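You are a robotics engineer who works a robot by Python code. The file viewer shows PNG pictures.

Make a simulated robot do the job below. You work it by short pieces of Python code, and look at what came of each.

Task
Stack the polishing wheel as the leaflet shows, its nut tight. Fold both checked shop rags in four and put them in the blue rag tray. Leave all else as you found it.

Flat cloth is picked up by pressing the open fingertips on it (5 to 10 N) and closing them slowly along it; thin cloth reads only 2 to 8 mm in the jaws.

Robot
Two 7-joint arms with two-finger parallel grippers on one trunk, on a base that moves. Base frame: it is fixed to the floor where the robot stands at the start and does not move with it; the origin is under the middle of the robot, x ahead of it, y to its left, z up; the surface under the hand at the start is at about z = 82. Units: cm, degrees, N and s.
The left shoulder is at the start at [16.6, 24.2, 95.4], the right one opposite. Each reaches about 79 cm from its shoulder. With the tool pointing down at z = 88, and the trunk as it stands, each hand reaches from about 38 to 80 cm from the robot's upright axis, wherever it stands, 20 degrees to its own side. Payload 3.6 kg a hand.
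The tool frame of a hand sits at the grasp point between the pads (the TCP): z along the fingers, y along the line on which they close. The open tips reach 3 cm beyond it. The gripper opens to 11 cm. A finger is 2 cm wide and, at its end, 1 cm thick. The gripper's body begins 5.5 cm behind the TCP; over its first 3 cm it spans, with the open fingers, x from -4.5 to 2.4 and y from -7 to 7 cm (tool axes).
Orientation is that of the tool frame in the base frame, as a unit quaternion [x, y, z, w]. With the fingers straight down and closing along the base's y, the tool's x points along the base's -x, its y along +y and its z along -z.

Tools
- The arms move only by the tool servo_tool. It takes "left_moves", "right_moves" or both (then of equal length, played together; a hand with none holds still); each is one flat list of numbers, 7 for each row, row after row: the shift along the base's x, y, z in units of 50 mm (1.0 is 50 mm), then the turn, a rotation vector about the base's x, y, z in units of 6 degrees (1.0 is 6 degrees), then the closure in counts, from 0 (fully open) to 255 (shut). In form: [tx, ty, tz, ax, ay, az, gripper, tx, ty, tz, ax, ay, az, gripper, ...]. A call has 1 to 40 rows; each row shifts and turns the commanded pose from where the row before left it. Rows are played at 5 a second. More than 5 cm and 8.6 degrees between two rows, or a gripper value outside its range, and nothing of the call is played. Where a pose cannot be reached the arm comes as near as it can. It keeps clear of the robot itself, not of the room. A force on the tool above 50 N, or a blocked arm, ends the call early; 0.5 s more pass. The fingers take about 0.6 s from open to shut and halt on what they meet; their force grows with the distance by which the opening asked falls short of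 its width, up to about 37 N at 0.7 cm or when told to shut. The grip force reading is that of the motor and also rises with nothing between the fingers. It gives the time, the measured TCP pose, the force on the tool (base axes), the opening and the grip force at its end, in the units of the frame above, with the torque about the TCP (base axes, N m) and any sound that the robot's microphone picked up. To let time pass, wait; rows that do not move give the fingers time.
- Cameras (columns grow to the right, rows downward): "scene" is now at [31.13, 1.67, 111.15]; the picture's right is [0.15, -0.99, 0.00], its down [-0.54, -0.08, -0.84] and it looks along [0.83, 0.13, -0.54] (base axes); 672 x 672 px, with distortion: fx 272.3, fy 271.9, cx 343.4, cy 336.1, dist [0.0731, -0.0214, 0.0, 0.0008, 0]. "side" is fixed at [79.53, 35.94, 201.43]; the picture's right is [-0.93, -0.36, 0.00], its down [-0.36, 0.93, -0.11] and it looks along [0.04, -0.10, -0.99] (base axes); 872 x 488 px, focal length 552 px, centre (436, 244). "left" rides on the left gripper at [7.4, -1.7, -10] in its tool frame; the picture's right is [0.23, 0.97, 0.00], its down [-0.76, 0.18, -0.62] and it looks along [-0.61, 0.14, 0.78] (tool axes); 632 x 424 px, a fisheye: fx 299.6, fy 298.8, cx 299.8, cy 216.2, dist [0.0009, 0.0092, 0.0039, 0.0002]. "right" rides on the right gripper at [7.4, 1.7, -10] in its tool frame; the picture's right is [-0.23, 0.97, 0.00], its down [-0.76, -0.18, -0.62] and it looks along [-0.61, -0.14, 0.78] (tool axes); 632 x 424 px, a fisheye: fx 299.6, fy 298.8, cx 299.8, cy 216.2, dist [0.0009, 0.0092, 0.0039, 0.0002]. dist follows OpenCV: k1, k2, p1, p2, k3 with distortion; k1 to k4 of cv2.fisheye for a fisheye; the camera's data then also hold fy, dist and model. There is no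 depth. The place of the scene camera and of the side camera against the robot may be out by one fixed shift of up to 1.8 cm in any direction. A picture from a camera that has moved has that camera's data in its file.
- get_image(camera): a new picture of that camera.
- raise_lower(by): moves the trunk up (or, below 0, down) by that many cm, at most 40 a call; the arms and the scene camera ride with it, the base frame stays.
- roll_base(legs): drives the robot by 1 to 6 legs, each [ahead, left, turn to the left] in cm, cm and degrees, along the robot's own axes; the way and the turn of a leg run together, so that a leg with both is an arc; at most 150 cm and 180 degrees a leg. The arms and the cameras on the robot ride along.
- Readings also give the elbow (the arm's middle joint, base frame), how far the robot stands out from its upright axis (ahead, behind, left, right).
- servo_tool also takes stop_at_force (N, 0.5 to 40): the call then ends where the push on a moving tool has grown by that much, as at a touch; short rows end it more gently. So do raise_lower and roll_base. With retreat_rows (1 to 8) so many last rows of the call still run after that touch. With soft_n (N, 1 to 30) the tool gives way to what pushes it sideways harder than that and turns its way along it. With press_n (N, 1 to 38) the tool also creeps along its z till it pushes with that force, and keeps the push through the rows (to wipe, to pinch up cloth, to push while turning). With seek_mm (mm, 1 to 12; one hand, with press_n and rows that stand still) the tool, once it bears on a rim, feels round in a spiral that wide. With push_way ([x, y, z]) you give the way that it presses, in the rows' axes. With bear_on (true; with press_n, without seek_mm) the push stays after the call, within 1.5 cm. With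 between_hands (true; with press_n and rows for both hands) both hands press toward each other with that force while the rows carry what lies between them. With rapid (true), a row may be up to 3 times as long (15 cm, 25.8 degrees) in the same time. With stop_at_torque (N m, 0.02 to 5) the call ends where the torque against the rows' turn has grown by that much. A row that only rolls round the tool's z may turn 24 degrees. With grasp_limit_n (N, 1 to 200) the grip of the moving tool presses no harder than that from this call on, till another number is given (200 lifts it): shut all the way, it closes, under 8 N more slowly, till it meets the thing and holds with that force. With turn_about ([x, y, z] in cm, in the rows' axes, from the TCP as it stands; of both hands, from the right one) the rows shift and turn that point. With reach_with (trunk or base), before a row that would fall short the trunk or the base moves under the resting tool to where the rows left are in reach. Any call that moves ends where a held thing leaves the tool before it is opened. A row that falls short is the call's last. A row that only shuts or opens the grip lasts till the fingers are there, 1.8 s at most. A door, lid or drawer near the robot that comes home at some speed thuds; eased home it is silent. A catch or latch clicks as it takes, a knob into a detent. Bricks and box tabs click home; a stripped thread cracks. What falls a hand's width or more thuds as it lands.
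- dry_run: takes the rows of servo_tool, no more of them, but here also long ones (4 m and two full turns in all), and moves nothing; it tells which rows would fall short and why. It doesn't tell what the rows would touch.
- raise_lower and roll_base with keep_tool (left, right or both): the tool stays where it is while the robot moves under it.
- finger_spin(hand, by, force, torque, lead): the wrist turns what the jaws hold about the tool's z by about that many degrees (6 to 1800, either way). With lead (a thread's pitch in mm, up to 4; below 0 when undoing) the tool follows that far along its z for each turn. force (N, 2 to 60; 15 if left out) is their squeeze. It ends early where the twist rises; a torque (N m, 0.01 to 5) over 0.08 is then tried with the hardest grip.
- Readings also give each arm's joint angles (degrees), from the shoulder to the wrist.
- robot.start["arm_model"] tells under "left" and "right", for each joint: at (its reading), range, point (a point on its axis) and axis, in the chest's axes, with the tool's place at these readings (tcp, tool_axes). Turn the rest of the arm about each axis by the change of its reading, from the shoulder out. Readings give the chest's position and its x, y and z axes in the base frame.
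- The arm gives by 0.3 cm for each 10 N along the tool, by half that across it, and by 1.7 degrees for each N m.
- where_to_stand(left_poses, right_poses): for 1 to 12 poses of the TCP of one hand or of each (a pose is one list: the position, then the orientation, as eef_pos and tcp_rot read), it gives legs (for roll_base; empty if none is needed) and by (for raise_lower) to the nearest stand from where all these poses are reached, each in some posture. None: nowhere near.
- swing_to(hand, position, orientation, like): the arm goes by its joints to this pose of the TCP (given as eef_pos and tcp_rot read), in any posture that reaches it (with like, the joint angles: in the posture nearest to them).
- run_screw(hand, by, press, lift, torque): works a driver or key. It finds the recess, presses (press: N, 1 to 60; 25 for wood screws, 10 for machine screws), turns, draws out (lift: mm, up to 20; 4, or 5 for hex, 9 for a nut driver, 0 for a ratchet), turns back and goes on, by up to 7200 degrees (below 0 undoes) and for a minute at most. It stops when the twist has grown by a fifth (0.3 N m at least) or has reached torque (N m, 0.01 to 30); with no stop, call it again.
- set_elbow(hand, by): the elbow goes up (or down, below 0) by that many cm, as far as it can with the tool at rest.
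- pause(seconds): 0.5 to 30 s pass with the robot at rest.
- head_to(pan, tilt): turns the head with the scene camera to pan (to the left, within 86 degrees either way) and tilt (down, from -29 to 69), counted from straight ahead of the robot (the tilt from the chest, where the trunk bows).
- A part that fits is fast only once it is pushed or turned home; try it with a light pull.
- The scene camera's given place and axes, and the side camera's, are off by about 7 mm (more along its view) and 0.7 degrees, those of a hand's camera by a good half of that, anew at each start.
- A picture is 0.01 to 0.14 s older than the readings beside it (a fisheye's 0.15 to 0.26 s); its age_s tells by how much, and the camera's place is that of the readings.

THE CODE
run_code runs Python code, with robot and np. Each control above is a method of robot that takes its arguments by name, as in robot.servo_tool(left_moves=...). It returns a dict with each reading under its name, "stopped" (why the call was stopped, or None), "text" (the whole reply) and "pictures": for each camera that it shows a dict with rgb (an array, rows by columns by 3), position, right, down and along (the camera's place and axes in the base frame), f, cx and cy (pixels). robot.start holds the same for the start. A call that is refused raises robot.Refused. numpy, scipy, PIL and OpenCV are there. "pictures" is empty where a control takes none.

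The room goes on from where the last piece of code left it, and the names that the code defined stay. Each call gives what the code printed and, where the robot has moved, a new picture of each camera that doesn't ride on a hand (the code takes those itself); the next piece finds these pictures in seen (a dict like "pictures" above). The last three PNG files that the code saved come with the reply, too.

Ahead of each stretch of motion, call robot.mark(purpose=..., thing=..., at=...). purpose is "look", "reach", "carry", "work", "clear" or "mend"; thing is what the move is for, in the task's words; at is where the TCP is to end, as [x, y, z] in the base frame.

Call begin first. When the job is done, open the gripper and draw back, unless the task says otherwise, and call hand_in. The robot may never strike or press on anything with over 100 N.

Request:
begin()

```text
The code runs in /workdir/runs/start0.
time: 0.0
left_eef_pos: [43.89, 36.38, 101.05]
left_tcp_rot: [-0.002, 1.0, -0.001, -0.004]
left_contact_force: [0.0, 0.0, 0.0]
left_moment: [0.0, 0.0, 0.0]
left_grip_width: 11.02
left_gripper_force: 0.0
left_joint angles: [1.7, 111.5, 59.3, 111.1, -116.7, 148.6, 162.7]
left_elbow: [23.32, 52.31, 107.48]
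right_eef_pos: [33.84, -7.7, 96.54]
right_tcp_rot: [-0.004, 1.0, -0.002, 0.003]
right_contact_force: [0.0, 0.0, 0.0]
right_moment: [0.0, 0.0, 0.0]
right_grip_width: 11.02
right_gripper_force: 0.1
right_joint angles: [147.1, 26.3, -73.4, 129.1, -85.9, 114.8, -109.8]
right_elbow: [40.8, -35.48, 111.91]
trunk travel left (down, up): [-7.6, 68.8]
robot x, y, heading: [0.36, -0.25, 0.2]
stands out: [49.0, 27.0, 60.0, 42.0]
chest position: [14.89, -0.0, 96.18]
chest axes: [[0.911, -0.0001, -0.4123], [0.0, 1.0, -0.0001], [0.4123, 0.0001, 0.911]]
head pan, tilt: [8.6, 32.7]
at 0 s; pictures: scene, side
```

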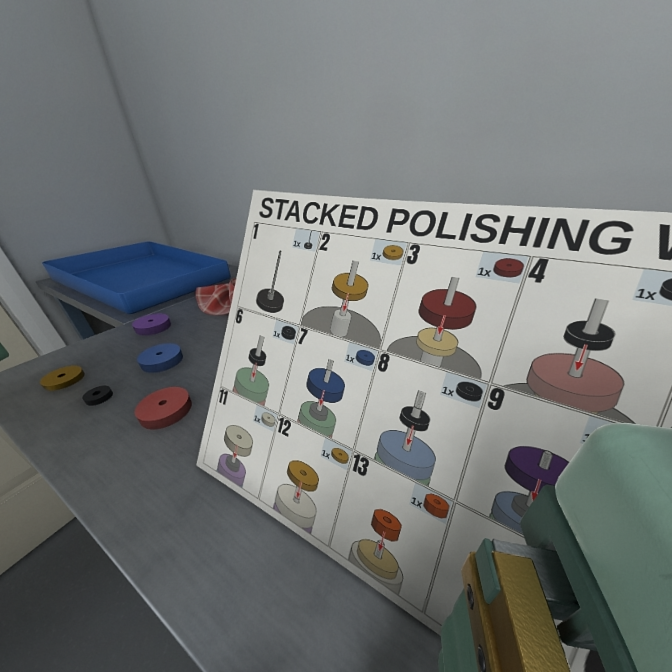

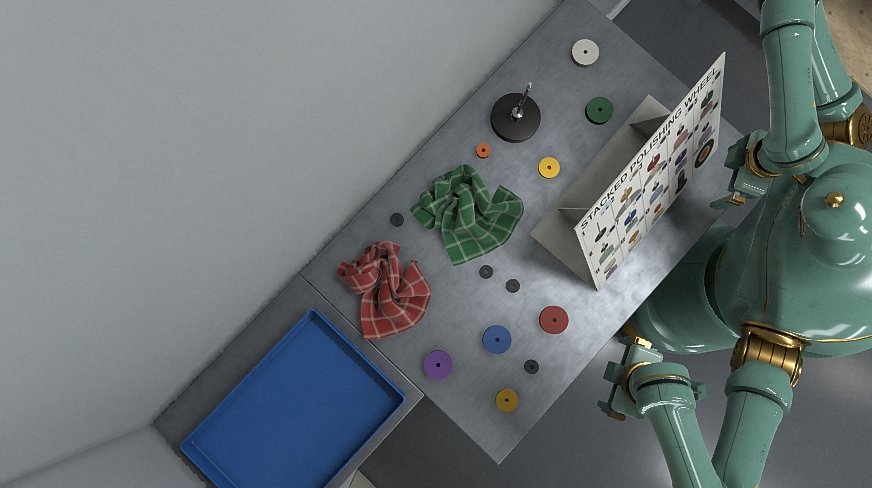

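```python
import json, os
from PIL import Image
print(robot.start.keys())
for k,v in robot.start.items():
    if k not in ('pictures','text'): print(k, v)
for k,v in robot.start['pictures'].items():
    print(k, {a:(b if a!='rgb' else b.shape) for a,b in v.items()})
print(os.getcwd(), os.listdir('.'))
print([m for m in dir(robot) if not m.startswith('_')])
```

```text
dict_keys(['stopped', 'text', 'time', 'left_eef_pos', 'left_tcp_rot', 'left_contact_force', 'left_moment', 'left_grip_width', 'left_gripper_force', 'left_joint angles', 'left_elbow', 'right_eef_pos', 'right_tcp_rot', 'right_contact_force', 'right_moment', 'right_grip_width', 'right_gripper_force', 'right_joint angles', 'right_elbow', 'trunk travel left (down, up)', 'robot x, y, heading', 'stands out', 'chest position', 'chest axes', 'head pan, tilt', 'pictures', 'arm_model'])
stopped None
time 0.0
left_eef_pos [43.89, 36.38, 101.05]
left_tcp_rot [-0.002, 1.0, -0.001, -0.004]
left_contact_force [0.0, 0.0, 0.0]
left_moment [0.0, 0.0, 0.0]
left_grip_width 11.02
left_gripper_force 0.0
left_joint angles [1.7, 111.5, 59.3, 111.1, -116.7, 148.6, 162.7]
left_elbow [23.32, 52.31, 107.48]
right_eef_pos [33.84, -7.7, 96.54]
right_tcp_rot [-0.004, 1.0, -0.002, 0.003]
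right_contact_force [0.0, 0.0, 0.0]
right_moment [0.0, 0.0, 0.0]
right_grip_width 11.02
right_gripper_force 0.1
right_joint angles [147.1, 26.3, -73.4, 129.1, -85.9, 114.8, -109.8]
right_elbow [40.8, -35.48, 111.91]
trunk travel left (down, up) [-7.6, 68.8]
robot x, y, heading [0.36, -0.25, 0.2]
stands out [49.0, 27.0, 60.0, 42.0]
chest position [14.89, -0.0, 96.18]
chest axes [[0.911, -0.0001, -0.4123], [0.0, 1.0, -0.0001], [0.4123, 0.0001, 0.911]]
head pan, tilt [8.6, 32.7]
arm_model {'left': {'at': [1.74, 111.48, 59.31, 111.09, -116.67, 148.59, 162.66], 'range': [[-66.0, 170.0], [-23.0, 147.0], [-147.0, 147.0], [2.0, 144.0], [-164.0, 164.0], [-164.0, 164.0], [-172.0, 172.0]], 'point': [[1.92, 17.36, 0.01], [1.92, 24.16, 0.01], [1.82, 32.87, 3.44], [2.98, 52.27, 13.81], [7.67, 48.68, 21.46], [16.62, 36.36, 33.78], [18.85, 36.36, 28.76]], 'axis': [[0.0001, -1.0, -0.0001], [0.9995, 0.0001, 0.031], [0.0114, -0.9305, -0.3661], [0.8743, 0.187, -0.448], [-0.4569, 0.6288, -0.6292], [-0.4414, 0.8259, 0.3509], [-0.405, 0.0007, 0.9143]], 'slides': [False, False, False, False, False, False, False], 'tcp': [24.31, 36.35, 16.41], 'tool_axes': [[-0.9143, -0.004, -0.405], [-0.0034, 1.0, -0.0023], [0.405, -0.0007, -0.9143]]}, 'right': {'at': [147.09, 26.26, -73.37, 129.08, -85.93, 114.81, -109.8], 'range': [[-66.0, 170.0], [-23.0, 147.0], [-147.0, 147.0], [2.0, 144.0], [-164.0, 164.0], [-164.0, 164.0], [-172.0, 172.0]], 'point': [[1.93, -17.38, 0.0], [1.93, -24.18, 0.0], [6.48, -28.33, 7.05], [17.08, -35.48, 24.99], [15.27, -26.19, 26.92], [9.1, -7.66, 25.4], [11.4, -7.68, 20.4]], 'axis': [[0.0001, -1.0, -0.0001], [0.8399, 0.0001, -0.5428], [0.4868, -0.4425, 0.7531], [-0.8735, -0.2567, 0.4137], [-0.3149, 0.946, -0.0777], [-0.532, 0.2862, -0.7969], [0.4185, -0.0034, -0.9082]], 'slides':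 [False, False, False, False, False, False, False], 'tcp': [17.05, -7.73, 8.14], 'tool_axes': [[-0.9082, -0.0066, -0.4184], [-0.0045, 1.0, -0.0058], [0.4185, -0.0034, -0.9082]]}}
scene {'position': array([ 31.13,   1.67, 111.15]), 'right': array([ 0.1488, -0.9889,  0.    ]), 'down': array([-0.5352, -0.0805, -0.8409]), 'along': array([ 0.8315,  0.1251, -0.5413]), 'f': 272.3, 'cx': 343.4, 'cy': 336.1, 'fy': 271.9, 'dist': array([ 0.0731, -0.0214,  0.    ,  0.0008,  0.    ]), 'model': 'radial', 'age_s': 0.125, 'rgb': (672, 672, 3)}
right {'position': array([ 26.42,  -5.98, 106.52]), 'right': array([ 0.2197,  0.9756, -0.0023]), 'down': array([ 0.7584, -0.1693,  0.6294]), 'along': array([ 0.6137, -0.14  , -0.7771]), 'f': 299.6, 'cx': 299.8, 'cy': 216.2, 'fy': 298.8, 'dist': array([0.0009, 0.0092, 0.0039, 0.0002]), 'model': 'fisheye', 'age_s': 0.193, 'rgb': (424, 632, 3)}
left {'position': array([ 36.56,  34.69, 111.15]), 'right': array([-2.322e-01,  9.726e-01,  7.000e-04]), 'down': array([0.7652, 0.1823, 0.6174]), 'along': array([ 0.6004,  0.1439, -0.7866]), 'f': 299.6, 'cx': 299.8, 'cy': 216.2, 'fy': 298.8, 'dist': array([0.0009, 0.0092, 0.0039, 0.0002]), 'model': 'fisheye', 'age_s': 0.202, 'rgb': (424, 632, 3)}
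side {'position': array([ 79.53,  35.94, 201.43]), 'right': array([-0.9332, -0.3594,  0.    ]), 'down': array([-0.3572,  0.9274, -0.1107]), 'along': array([ 0.0398, -0.1033, -0.9939]), 'f': 552.4, 'cx': 436.0, 'cy': 244.0, 'age_s': 0.121, 'rgb': (488, 872, 3)}
/workdir/runs/start0 ['now.json', '.link', '.new', '.mark', '.shown', 'printed.txt', 'pics']
['Refused', 'start']
at 0 s; pictures: none, as the robot has not moved
```

```python
import cv2
P0=robot.start['pictures']
def save(rgb,name,box=None,s=1):
    im=Image.fromarray(np.asarray(rgb).astype(np.uint8))
    if box: im=im.crop(box)
    if s!=1: im=im.resize((int(im.width*s),int(im.height*s)),Image.LANCZOS)
    im.save(name)
save(P0['side']['rgb'],'a.png',(320,0,760,488),2.6)
save(P0['scene']['rgb'],'b.png',(180,170,672,660),2.6)
save(np.vstack([P0['left']['rgb'],P0['right']['rgb']]),'c.png',None,1.6)
```

```text
at 0 s; pictures: a.png, b.png, c.png
```

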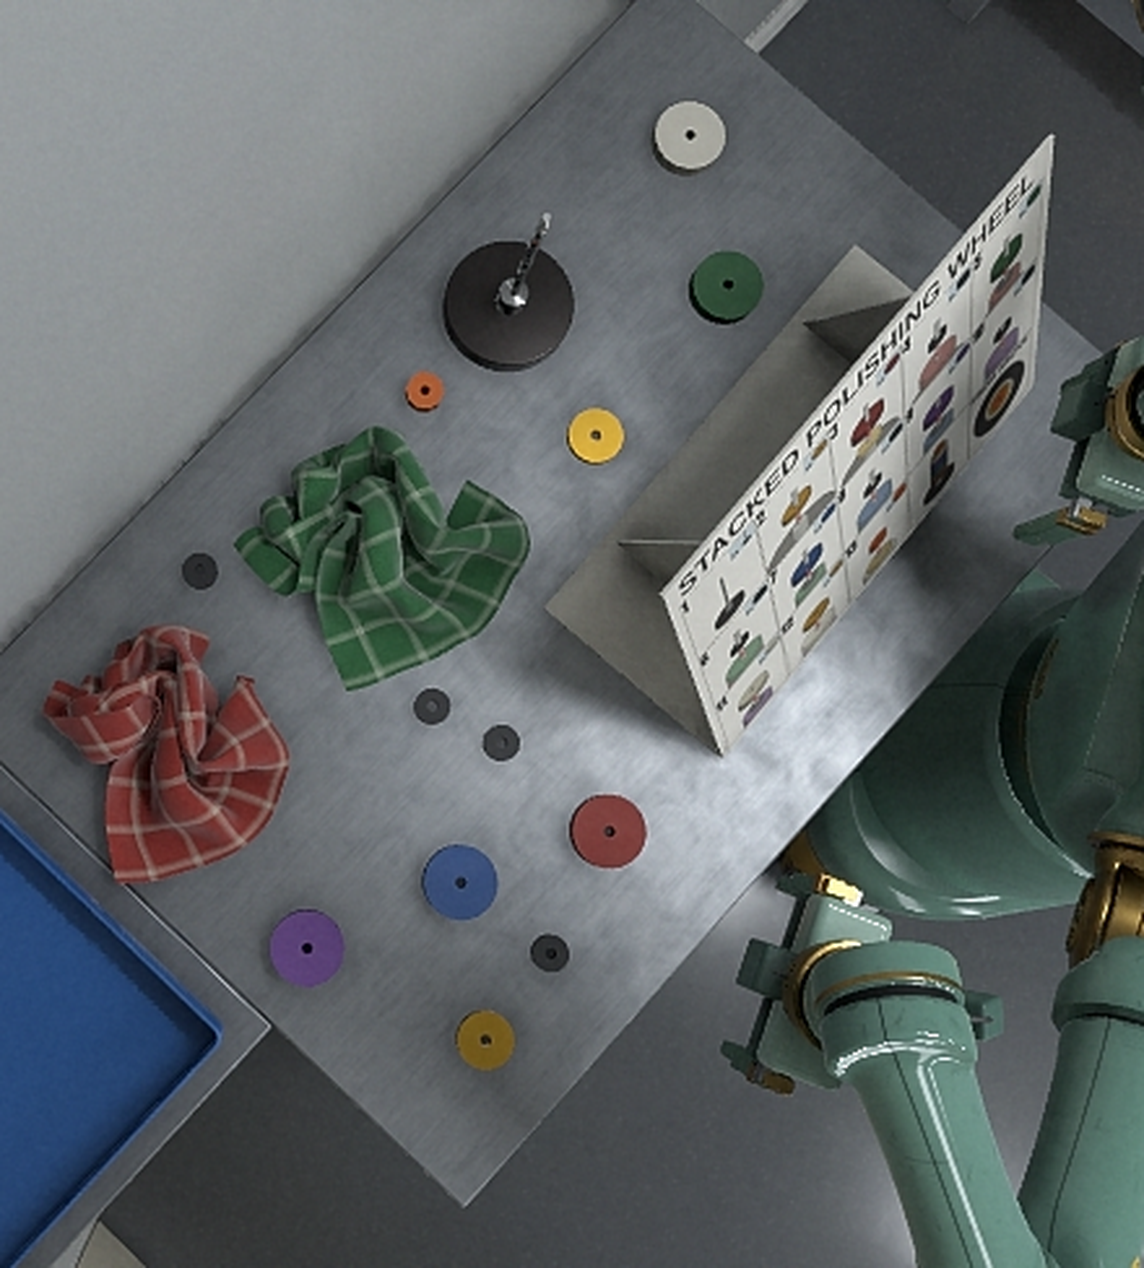

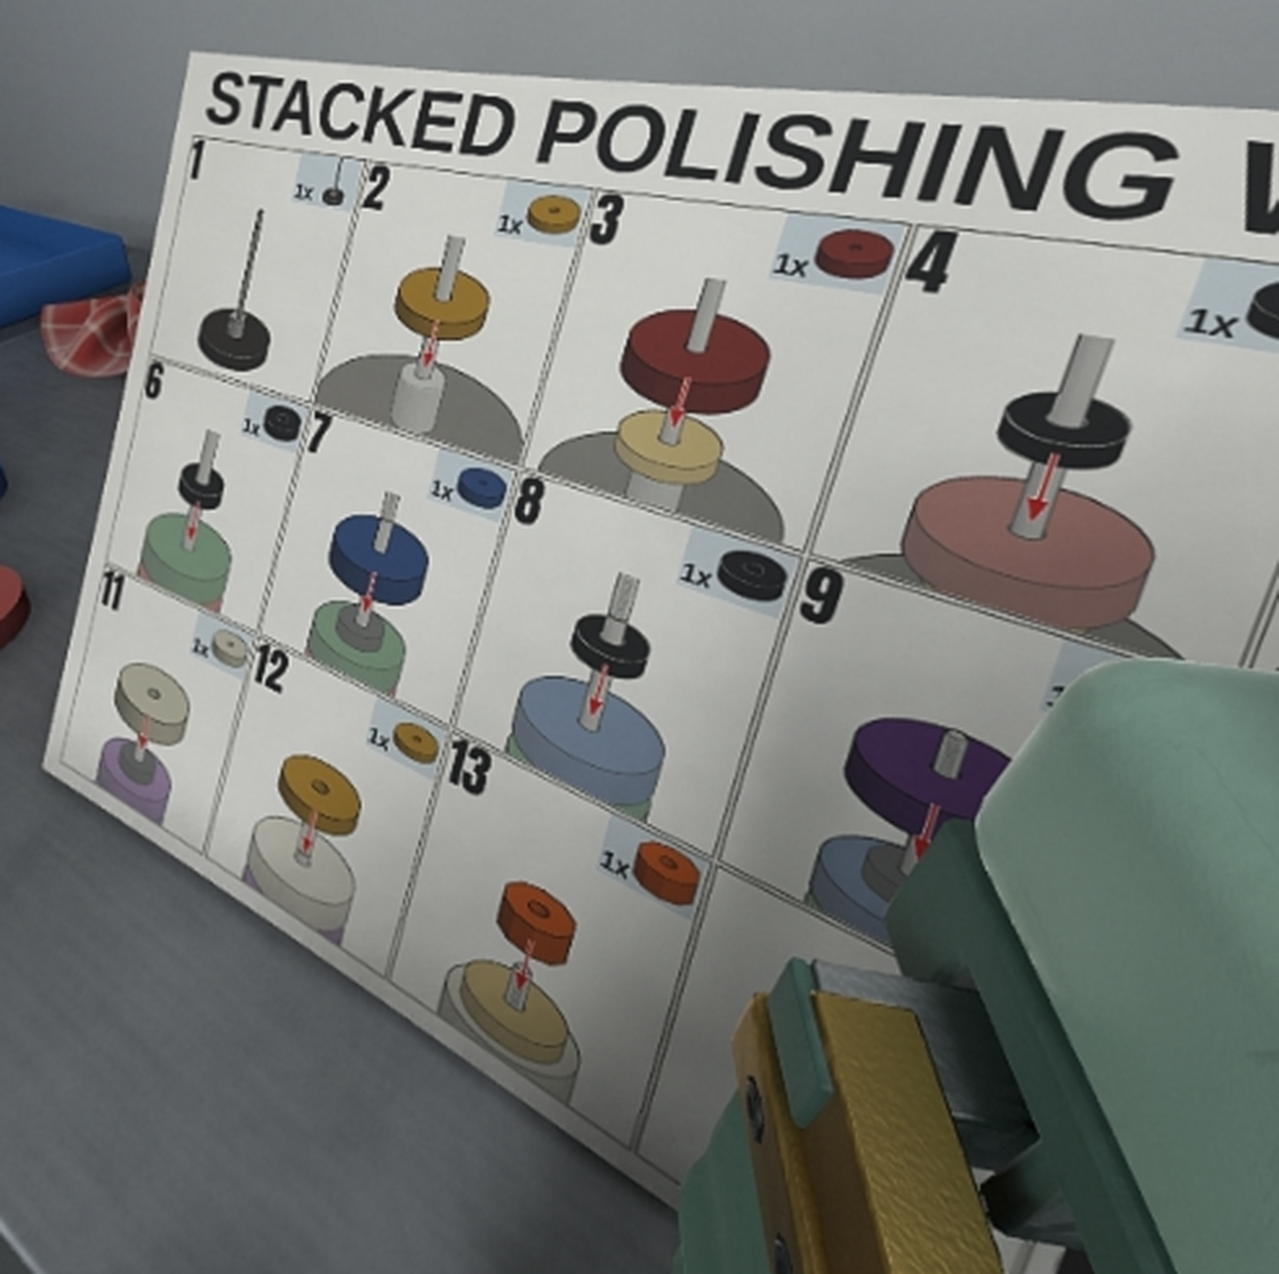

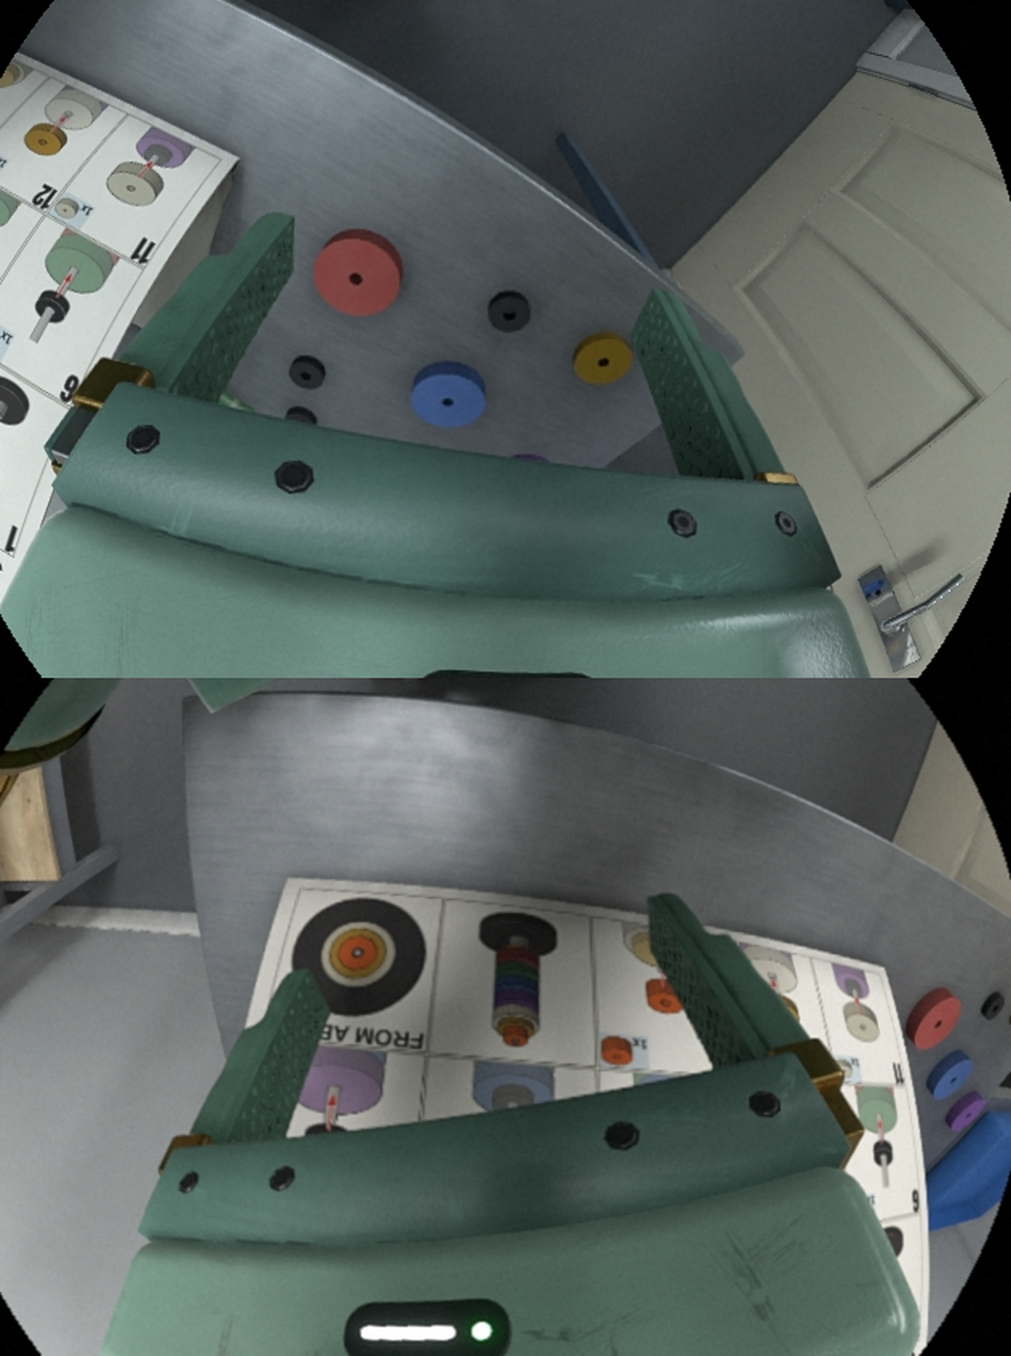

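```python
from scipy.spatial.transform import Rotation as Rot
from PIL import ImageDraw
def camR(c): return np.array([c['right'],c['down'],c['along']],float)
def Kof(c): return np.array([[c['f'],0,c['cx']],[0,c.get('fy',c['f']),c['cy']],[0,0,1.]])
def proj(c,P):
    P=np.atleast_2d(np.asarray(P,float)); q=(P-np.asarray(c['position']))@camR(c).T
    m=c.get('model'); K=Kof(c)
    if m=='fisheye':
        r=np.hypot(q[:,0],q[:,1]); th=np.arctan2(r,q[:,2]); k=c['dist']
        td=th*(1+k[0]*th**2+k[1]*th**4+k[2]*th**6+k[3]*th**8); s=td/np.maximum(r,1e-9)
        x,y=q[:,0]*s,q[:,1]*s
    else:
        x,y=q[:,0]/q[:,2],q[:,1]/q[:,2]
        if m=='radial':
            k1,k2,p1,p2,k3=c['dist']; r2=x*x+y*y; d=1+k1*r2+k2*r2**2+k3*r2**3
            x,y=x*d+2*p1*x*y+p2*(r2+2*x*x), y*d+p1*(r2+2*y*y)+2*p2*x*y
            bad=(r2>3.5)|(q[:,2]<=0); x=np.where(bad,-99,x)
    return np.stack([K[0,0]*x+K[0,2],K[1,1]*y+K[1,2]],1)
def ray(c,uv):
    uv=np.atleast_2d(np.asarray(uv,float)); K=Kof(c); m=c.get('model')
    x=(uv[:,0]-K[0,2])/K[0,0]; y=(uv[:,1]-K[1,2])/K[1,1]
    if m=='fisheye':
        td=np.hypot(x,y); th=td.copy(); k=c['dist']
        for i in range(20): th=td/(1+k[0]*th**2+k[1]*th**4+k[2]*th**6+k[3]*th**8)
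        s=np.sin(th)/np.maximum(td,1e-9); d=np.stack([x*s,y*s,np.cos(th)],1)
    else:
        if m=='radial':
            k1,k2,p1,p2,k3=c['dist']; x0,y0=x.copy(),y.copy()
            for i in range(40):
                r2=x*x+y*y; dd=1+k1*r2+k2*r2**2+k3*r2**3
                x,y=(x0-2*p1*x*y-p2*(r2+2*x*x))/dd,(y0-p1*(r2+2*y*y)-2*p2*x*y)/dd
        d=np.stack([x,y,np.ones_like(x)],1)
    d=d@camR(c); return d/np.linalg.norm(d,axis=1,keepdims=True)
def onz(c,uv,z):
    d=ray(c,uv); p=np.asarray(c['position'],float); return p+d*((z-p[2])/d[:,2])[:,None]
def tri(obs):
    A=np.zeros((3,3)); b=np.zeros(3); L=[]
    for c,uv in obs:
        d=ray(c,uv)[0]; M=np.eye(3)-np.outer(d,d); A+=M; b+=M@c['position']; L.append((M,c['position']))
    X=np.linalg.solve(A,b); return X,[round(float(np.linalg.norm(M@(X-p))),2) for M,p in L]
def warp(c,o,ex,ey,w,h,s):
    # o: top-left; ex: image right; ey: image down; w,h cm; s px/cm
    X,Y=np.meshgrid((np.arange(int(w*s))+.5)/s,(np.arange(int(h*s))+.5)/s)
    P=np.asarray(o,float)+X[...,None]*np.asarray(ex,float)+Y[...,None]*np.asarray(ey,float)
    uv=proj(c,P.reshape(-1,3)).reshape(X.shape+(2,)).astype(np.float32)
    return cv2.remap(np.ascontiguousarray(c['rgb']).astype(np.uint8),uv[...,0],uv[...,1],cv2.INTER_CUBIC)
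np.set_printoptions(precision=2,suppress=True,linewidth=160)
S=P0['side']; C=P0['scene']; L=P0['left']
# triangulate discs
for n,s_,c_,l_ in [('red',(554.3,319.7),(163,403),(222.5,174)),('blue',(497.2,339.5),(160,354),(279.6,251)),('yel',(506.7,400),(62,375),(376.7,226.3)),('blk',(531.5,366.7),(97,393),(318.3,196.7))]:
    print(n,tri([(S,s_),(C,c_),(L,l_)]),tri([(C,c_),(L,l_)]),tri([(S,s_),(L,l_)]))
for n,uv in dict(c_nearleft=(499.5,463.5),c_farleft=(300,273),edgeR1=(583,0),edgeR2=(742,133),far2=(563,0),near2=(628,319),arbor=(516,117),leafL=(598,290),leafR=(717,150),easelL=(530,234),easelR=(649,94)).items():
    print(n,onz(S,uv,82)[0])
print('leaf top L',tri([(S,(574.5,229)),(C,(253,190))]))
print('leaf bot L',tri([(S,(598,290)),(C,(196.5,465))]))
```

```text
red (array([54.65, 29.99, 82.53]), [0.4, 0.3, 0.13]) (array([54.41, 30.12, 82.73]), [0.01, 0.01]) (array([54.83, 29.83, 82.05]), [0.18, 0.18])
blue (array([64.7 , 38.35, 82.67]), [0.42, 0.15, 0.29]) (array([64.81, 38.67, 82.53]), [0.03, 0.03]) (array([64.79, 38.31, 82.61]), [0.35, 0.35])
yel (array([58.19, 49.57, 82.18]), [0.62, 0.13, 0.51]) (array([58.36, 50.24, 81.84]), [0.09, 0.09]) (array([58.26, 49.57, 82.03]), [0.56, 0.56])
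blk (array([55.66, 41.17, 81.94]), [0.56, 0.23, 0.35]) (array([55.57, 41.48, 81.91]), [0.05, 0.05]) (array([55.79, 41.13, 81.59]), [0.43, 0.43])
c_nearleft [55.43 61.7  82.  ]
c_farleft [109.49  39.99  82.  ]
edgeR1 [ 73.12 -40.97  82.  ]
edgeR2 [ 29.7  -24.13  82.  ]
far2 [ 77.39 -39.33  82.  ]
near2 [40.11 23.83 82.  ]
arbor [77.9  -9.51 82.  ]
leafL [48.14 20.29 82.  ]
leafR [ 33.71 -18.44  82.  ]
easelL [65.98 14.12 82.  ]
easelR [ 51.89 -25.24  82.  ]
leaf top L (array([ 62.09,  15.61, 108.27]), [0.24, 0.24])
leaf bot L (array([47.64, 20.6 , 81.54]), [0.53, 0.53])
at 0 s; pictures: none, as the robot has not moved
```

```python
def topmap(c,x0,x1,y0,y1,z,s,grid=10):
    im=warp(c,[x1,y1,z],[0,-1,0],[-1,0,0],y1-y0,x1-x0,s)
    im=Image.fromarray(im); d=ImageDraw.Draw(im,'RGBA')
    if grid:
        for x in np.arange(np.ceil(x0/grid)*grid,x1,grid):
            d.line([(0,(x1-x)*s),(im.width,(x1-x)*s)],fill=(255,255,0,70)); d.text((2,(x1-x)*s),'%g'%x,fill=(255,255,0,255))
        for y in np.arange(np.ceil(y0/grid)*grid,y1,grid):
            d.line([((y1-y)*s,0),((y1-y)*s,im.height)],fill=(255,255,0,70)); d.text(((y1-y)*s+2,2),'%g'%y,fill=(255,255,0,255))
    return im
topmap(S,-20,135,-60,100,81.5,7.5).save('a.png')
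TL=np.array([62.09,15.61,108.27]);BL=np.array([47.9,20.5,81.6]);BR=onz(S,(717,150),81.6)[0]
ex=(BR-BL);W=np.linalg.norm(ex);ex/=W; ey=BL-TL;H=np.linalg.norm(ey);ey/=H
print(W,H,ex,ey,ex@ey, TL+ex*W, proj(S,TL+ex*W))
Image.fromarray(warp(S,TL-ex-ey,ex,ey,W+2,H+2,24)).save('b.png')
Image.fromarray(warp(P0['right'],TL-ex-ey,ex,ey,W+2,H+2,24)).save('c.png')
```

```text
41.66567960145973 30.603220418772928 [-0.34 -0.94  0.  ] [-0.46  0.16 -0.87] 0.009657916914042547 [ 47.74 -23.51 108.27] [[725.21  54.34]]
at 0 s; pictures: a.png, b.png, c.png
```

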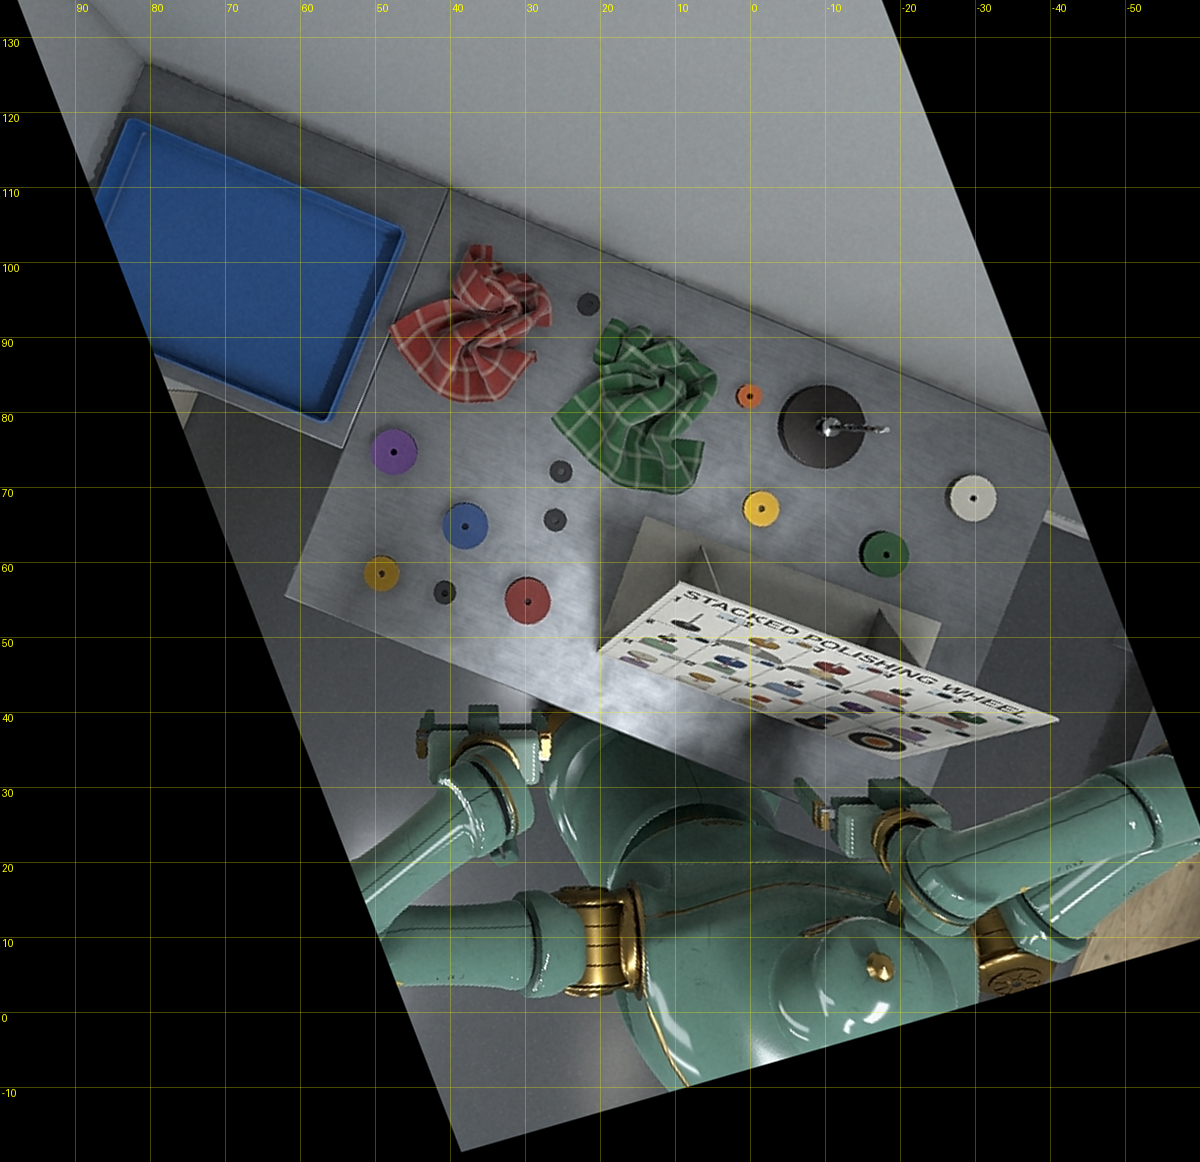

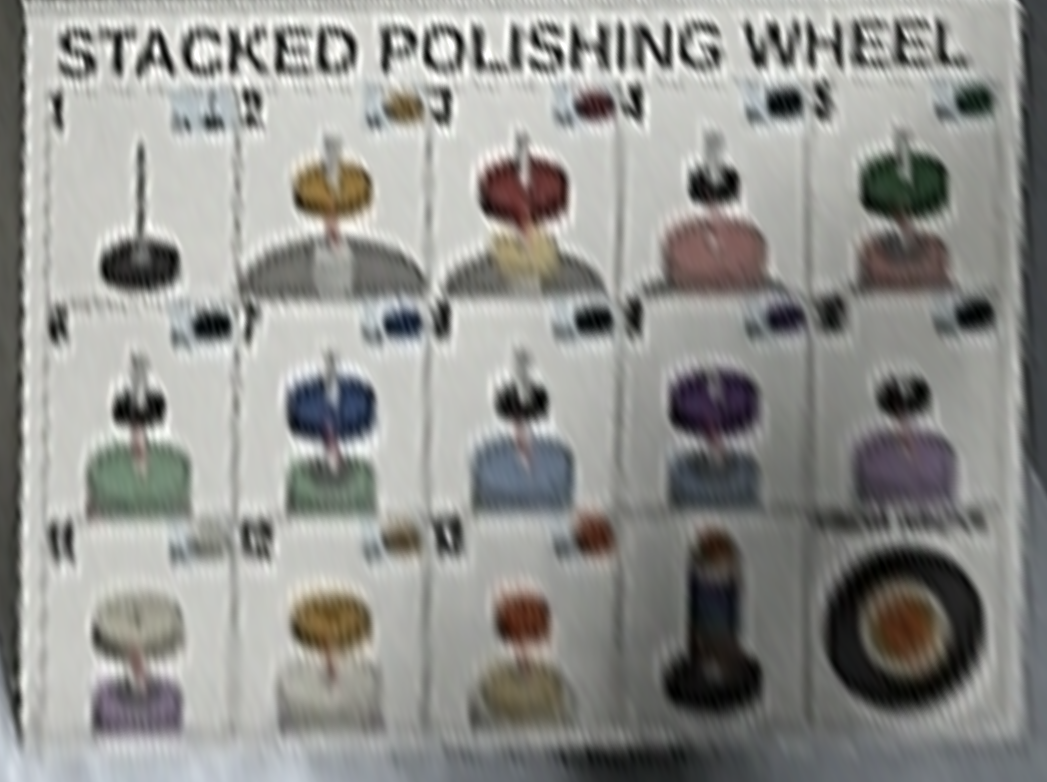

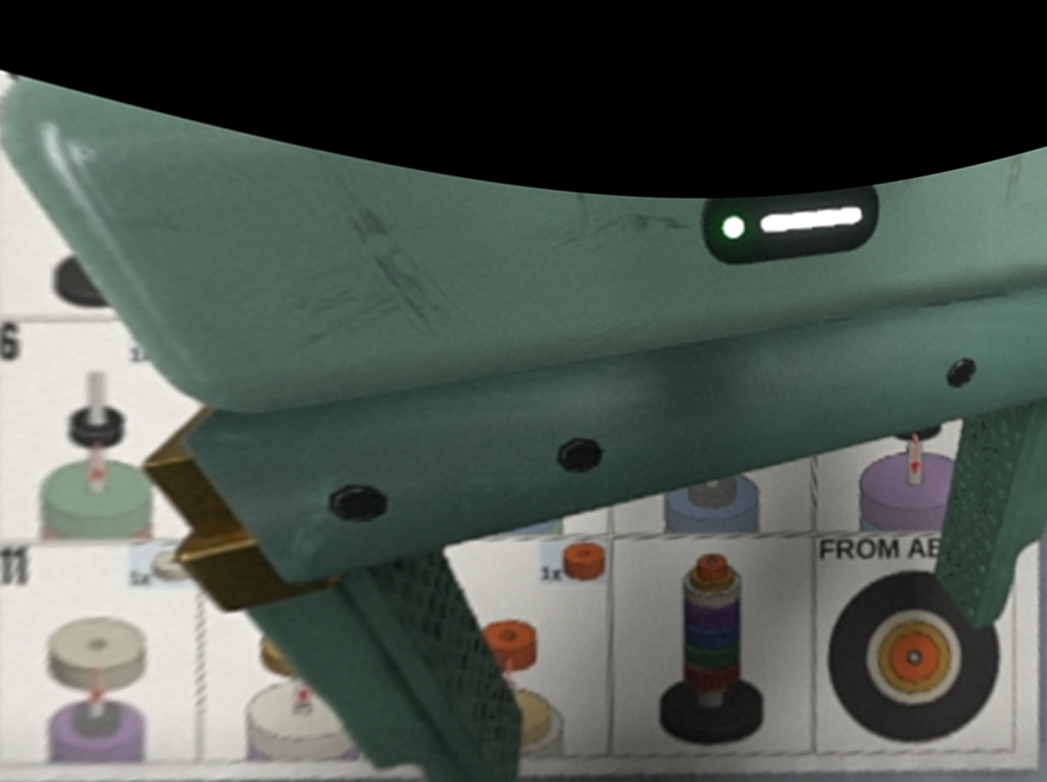

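```python
TH=np.radians(-21.9)
EA=np.array([np.cos(TH),np.sin(TH),0]); EB=np.array([-np.sin(TH),np.cos(TH),0]); EZ=np.array([0,0,1.])
def toB(p): p=np.asarray(p,float); return np.stack([p@EA,p@EB,p@EZ],-1)
def frB(a,b,z): return a*EA+b*EB+z*EZ
def Rdown(yaw,tilt=0):
    # yaw: base-frame direction opposite to the tool's x (camera is behind); tilt: fingers lean toward that direction
    return Rot.from_euler('z',yaw,degrees=True)*Rot.from_euler('y',-tilt,degrees=True)*Rot.from_quat([0,1,0,0])
def pose(p,R): return [float(x) for x in p]+[float(x) for x in R.as_quat()]
for kw in [dict(left_poses=[pose([78,-9.5,103],Rdown(-22)),pose([78,-9.5,92],Rdown(-22))]),
           dict(right_poses=[pose([78,-9.5,103],Rdown(-22)),pose([78,-9.5,92],Rdown(-22))]),
           dict(left_poses=[pose([78,-9.5,103],Rdown(-22))],right_poses=[pose([78,-9.5,88],Rdown(0,45))]),
           dict(left_poses=[pose([60,24,140],Rdown(0))]),]:
    r=robot.where_to_stand(**kw); print({k:v for k,v in r.items() if k!='pictures'})
r=robot.dry_run(left_moves=[2,0,4,0,0,0,0, 4,-8,-4,0,0,0,0]); print({k:v for k,v in r.items() if k!='pictures'})
save(S['rgb'],'a.png',(600,100,872,420),4)
save(S['rgb'],'b.png',(460,60,570,175),9)
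```

```text
{'stopped': None, 'text': 'legs: [[30.0, -52.5, 0.0]]\nby: 0.0', 'legs': [[30.0, -52.5, 0.0]], 'by': 0.0}
{'stopped': None, 'text': 'legs: [[22.5, 15.0, 0.0]]\nby: 20.0', 'legs': [[22.5, 15.0, 0.0]], 'by': 20.0}
{'stopped': None, 'text': 'legs: [[22.5, 15.0, 0.0], [0.0, 0.0, -30.0]]\nby: 20.0', 'legs': [[22.5, 15.0, 0.0], [0.0, 0.0, -30.0]], 'by': 20.0}
{'stopped': None, 'text': 'legs: [[15.0, 7.5, 0.0]]\nby: 40.0', 'legs': [[15.0, 7.5, 0.0]], 'by': 40.0}
{'stopped': None, 'text': 'left hand would fall short: row 1, 2 (row 1: joint 2, 6 at its end (1 is at the shoulder); short by 5.0 cm and 0.0 degrees; no clear posture reaches the last pose from here; it does with the base 20.0 cm ahead and 0.0 to the left; with reach_with the robot looks for a place from which the rows are in reach)', 'left hand would fall short': 'row 1, 2 (row 1: joint 2, 6 at its end (1 is at the shoulder); short by 5.0 cm and 0.0 degrees; no clear posture reaches the last pose from here; it does with the base 20.0 cm ahead and 0.0 to the left; with reach_with the robot looks for a place from which the rows are in reach)'}
at 0 s; pictures: scene, side, a.png, b.png
```

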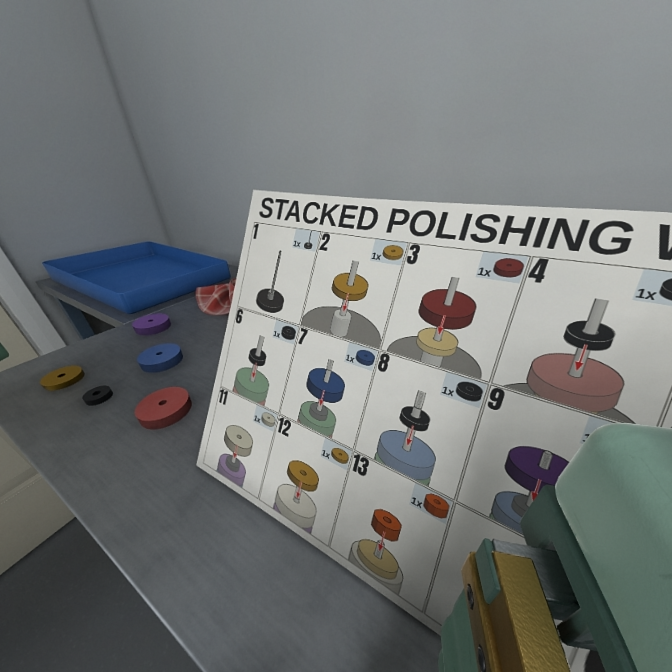

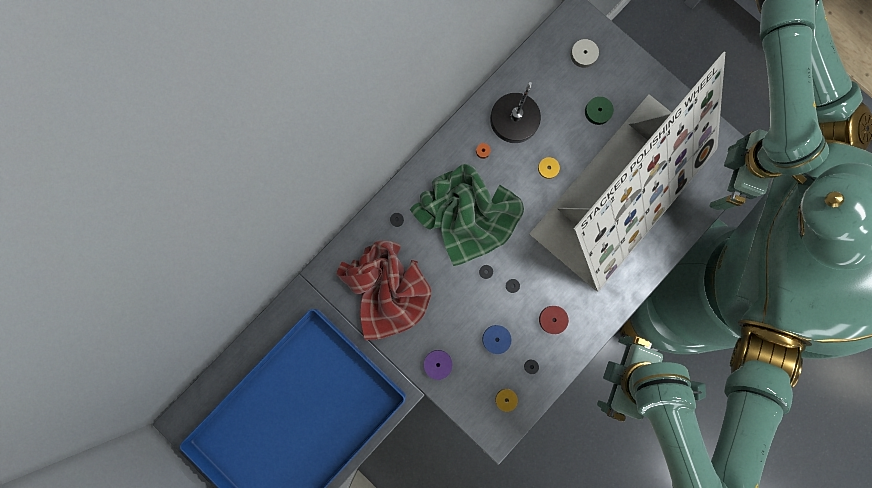

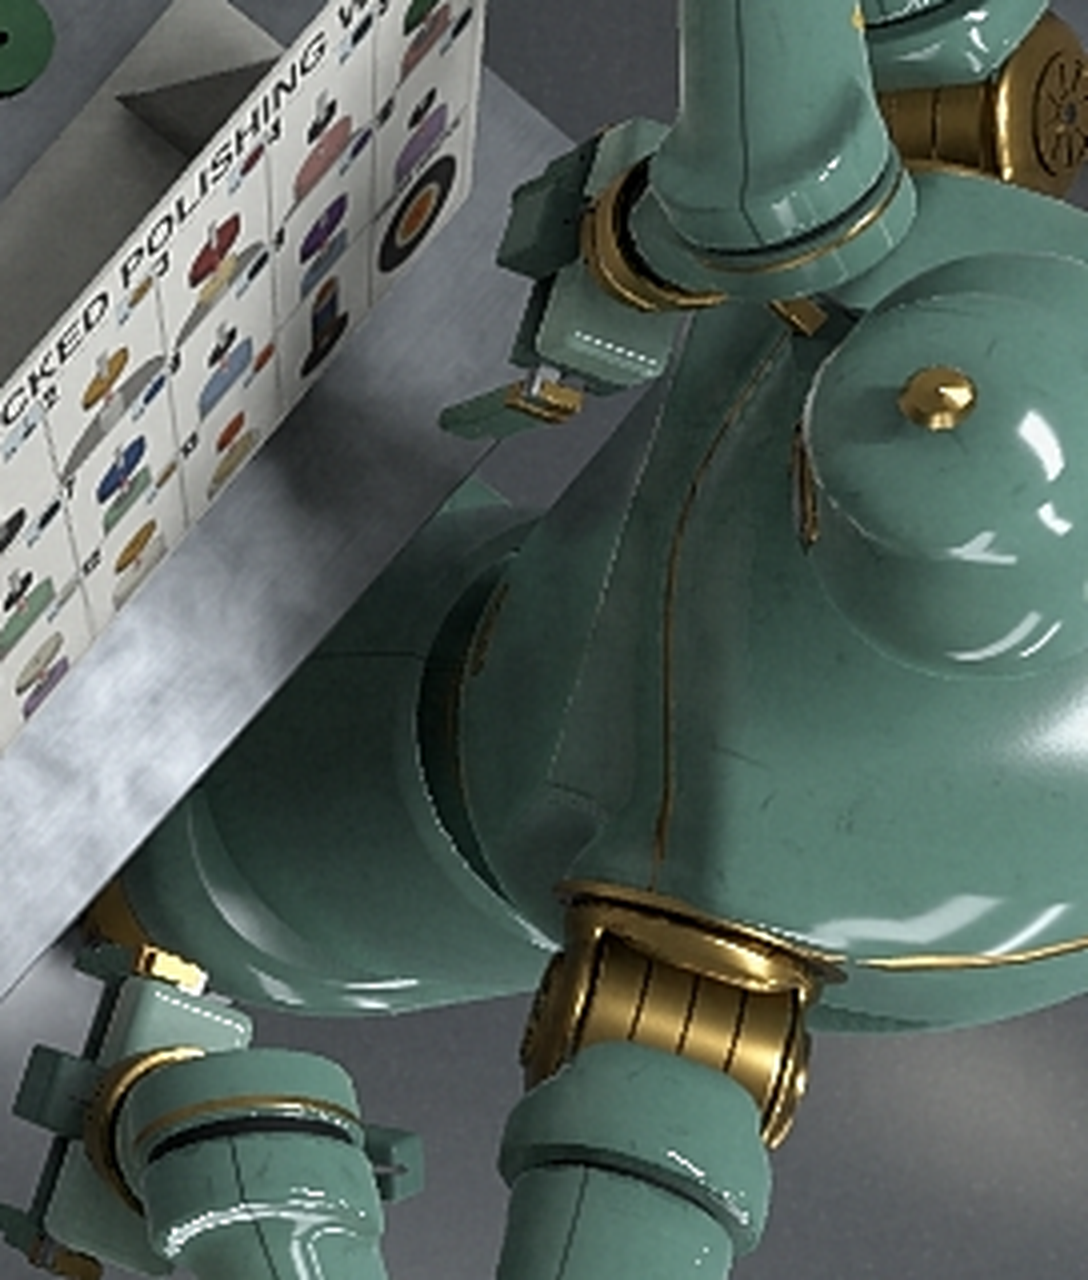

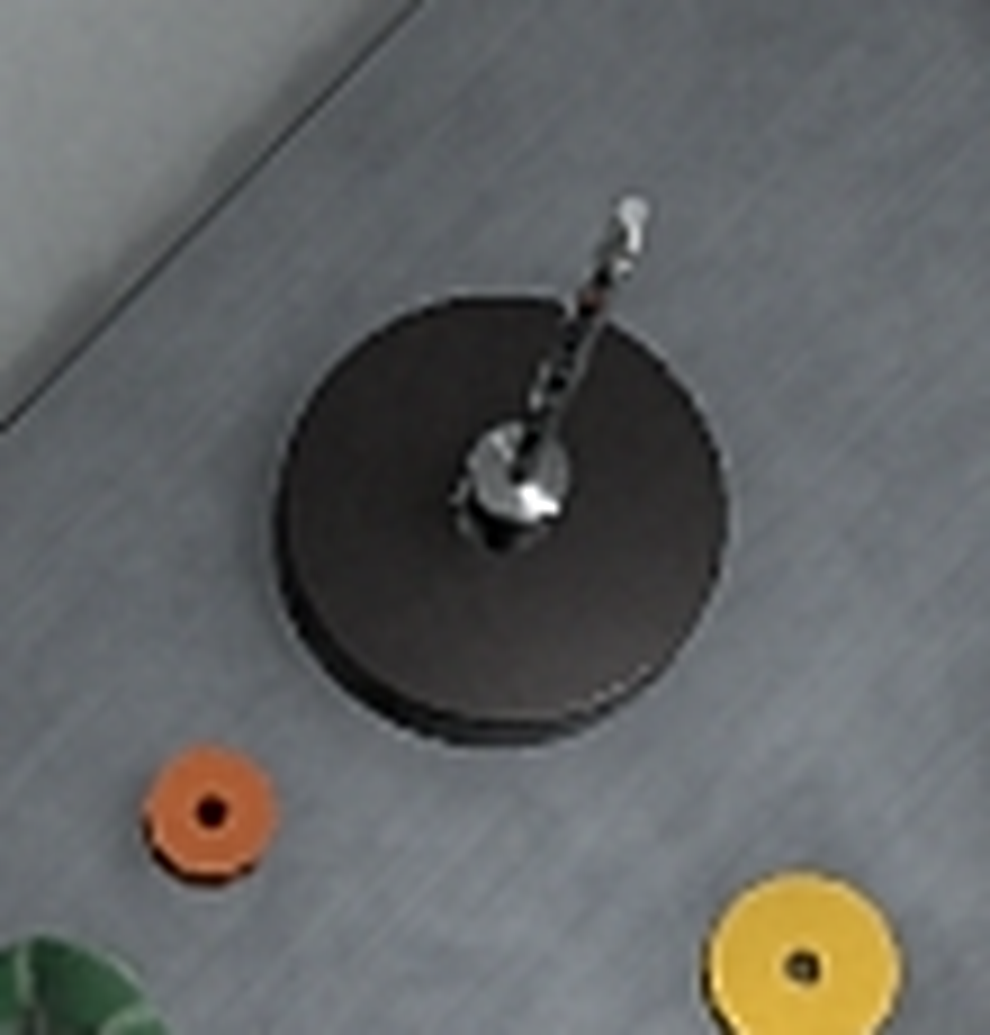

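```python
AM=robot.start['arm_model']
def rotm(ax,a):
    x,y,z=ax; c,s=np.cos(a),np.sin(a); K=np.array([[0,-z,y],[z,0,-x],[-y,x,0]]); return np.eye(3)+s*K+(1-c)*K@K
AMn={}
for h in AM:
    m=AM[h]; ax=np.array(m['axis']); ax/=np.linalg.norm(ax,axis=1,keepdims=True)
    AMn[h]=dict(at=np.array(m['at']),rng=np.array(m['range']),pt=np.array(m['point']),ax=ax,tcp=np.array(m['tcp']),R=Rot.from_matrix(np.array(m['tool_axes']).T).as_matrix())
def fk(h,q):
    m=AMn[h]; R=np.eye(3); t=np.zeros(3); pts=[]; axs=[]
    for i in range(7):
        pts.append(R@m['pt'][i]+t); axs.append(R@m['ax'][i])
        Ri=rotm(m['ax'][i],np.radians(q[i]-m['at'][i])); ti=m['pt'][i]-Ri@m['pt'][i]
        t=R@ti+t; R=R@Ri
    return R@m['tcp']+t,R@m['R'],np.array(pts),np.array(axs)
for h in AM:
    p,R,pts,axs=fk(h,np.zeros(7)); print(h,p,'\n',R,'\n',pts,'\n',axs)
    Rc=np.array(robot.start['chest axes']).T; pc=np.array(robot.start['chest position'])
    p,R,pts,axs=fk(h,robot.start[h+'_joint angles']); print(Rc@p+pc,robot.start[h+'_eef_pos'],Rc@pts[3]+pc,robot.start[h+'_elbow'])
```

```text
left [  1.96  24.18 -78.98] 
 [[-1. -0.  0.]
 [-0.  1.  0.]
 [-0.  0. -1.]] 
 [[  1.92  17.36   0.01]
 [  1.92  24.16   0.01]
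 [  1.93  24.16  -9.35]
 [  4.86  24.17 -31.18]
 [  1.95  24.17 -40.4 ]
 [  1.96  24.18 -59.99]
 [  1.96  24.18 -65.48]] 
 [[ 0.   -1.   -0.  ]
 [ 1.    0.    0.  ]
 [-0.   -0.    1.  ]
 [ 0.   -1.   -0.  ]
 [-0.   -0.    1.  ]
 [-0.   -0.87  0.5 ]
 [-0.   -0.    1.  ]]
[ 43.81  36.35 101.08] [43.89, 36.38, 101.05] [ 23.31  52.27 107.53] [23.32, 52.31, 107.48]
right [  1.99 -24.19 -79.  ] 
 [[-1. -0.  0.]
 [-0.  1. -0.]
 [-0. -0. -1.]] 
 [[  1.93 -17.38   0.  ]
 [  1.93 -24.18  -0.  ]
 [  1.94 -24.19  -9.36]
 [  4.88 -24.19 -31.2 ]
 [  1.97 -24.18 -40.4 ]
 [  1.98 -24.18 -59.99]
 [  1.98 -24.19 -65.5 ]] 
 [[ 0.   -1.   -0.  ]
 [-1.   -0.   -0.  ]
 [ 0.    0.   -1.  ]
 [ 0.   -1.    0.  ]
 [ 0.   -0.   -1.  ]
 [ 0.   -0.87 -0.5 ]
 [ 0.   -0.   -1.  ]]
[33.78 -7.75 96.56] [33.84, -7.7, 96.54] [ 40.74 -35.5  111.91] [40.8, -35.48, 111.91]
at 0 s; pictures: none, as the robot has not moved
```

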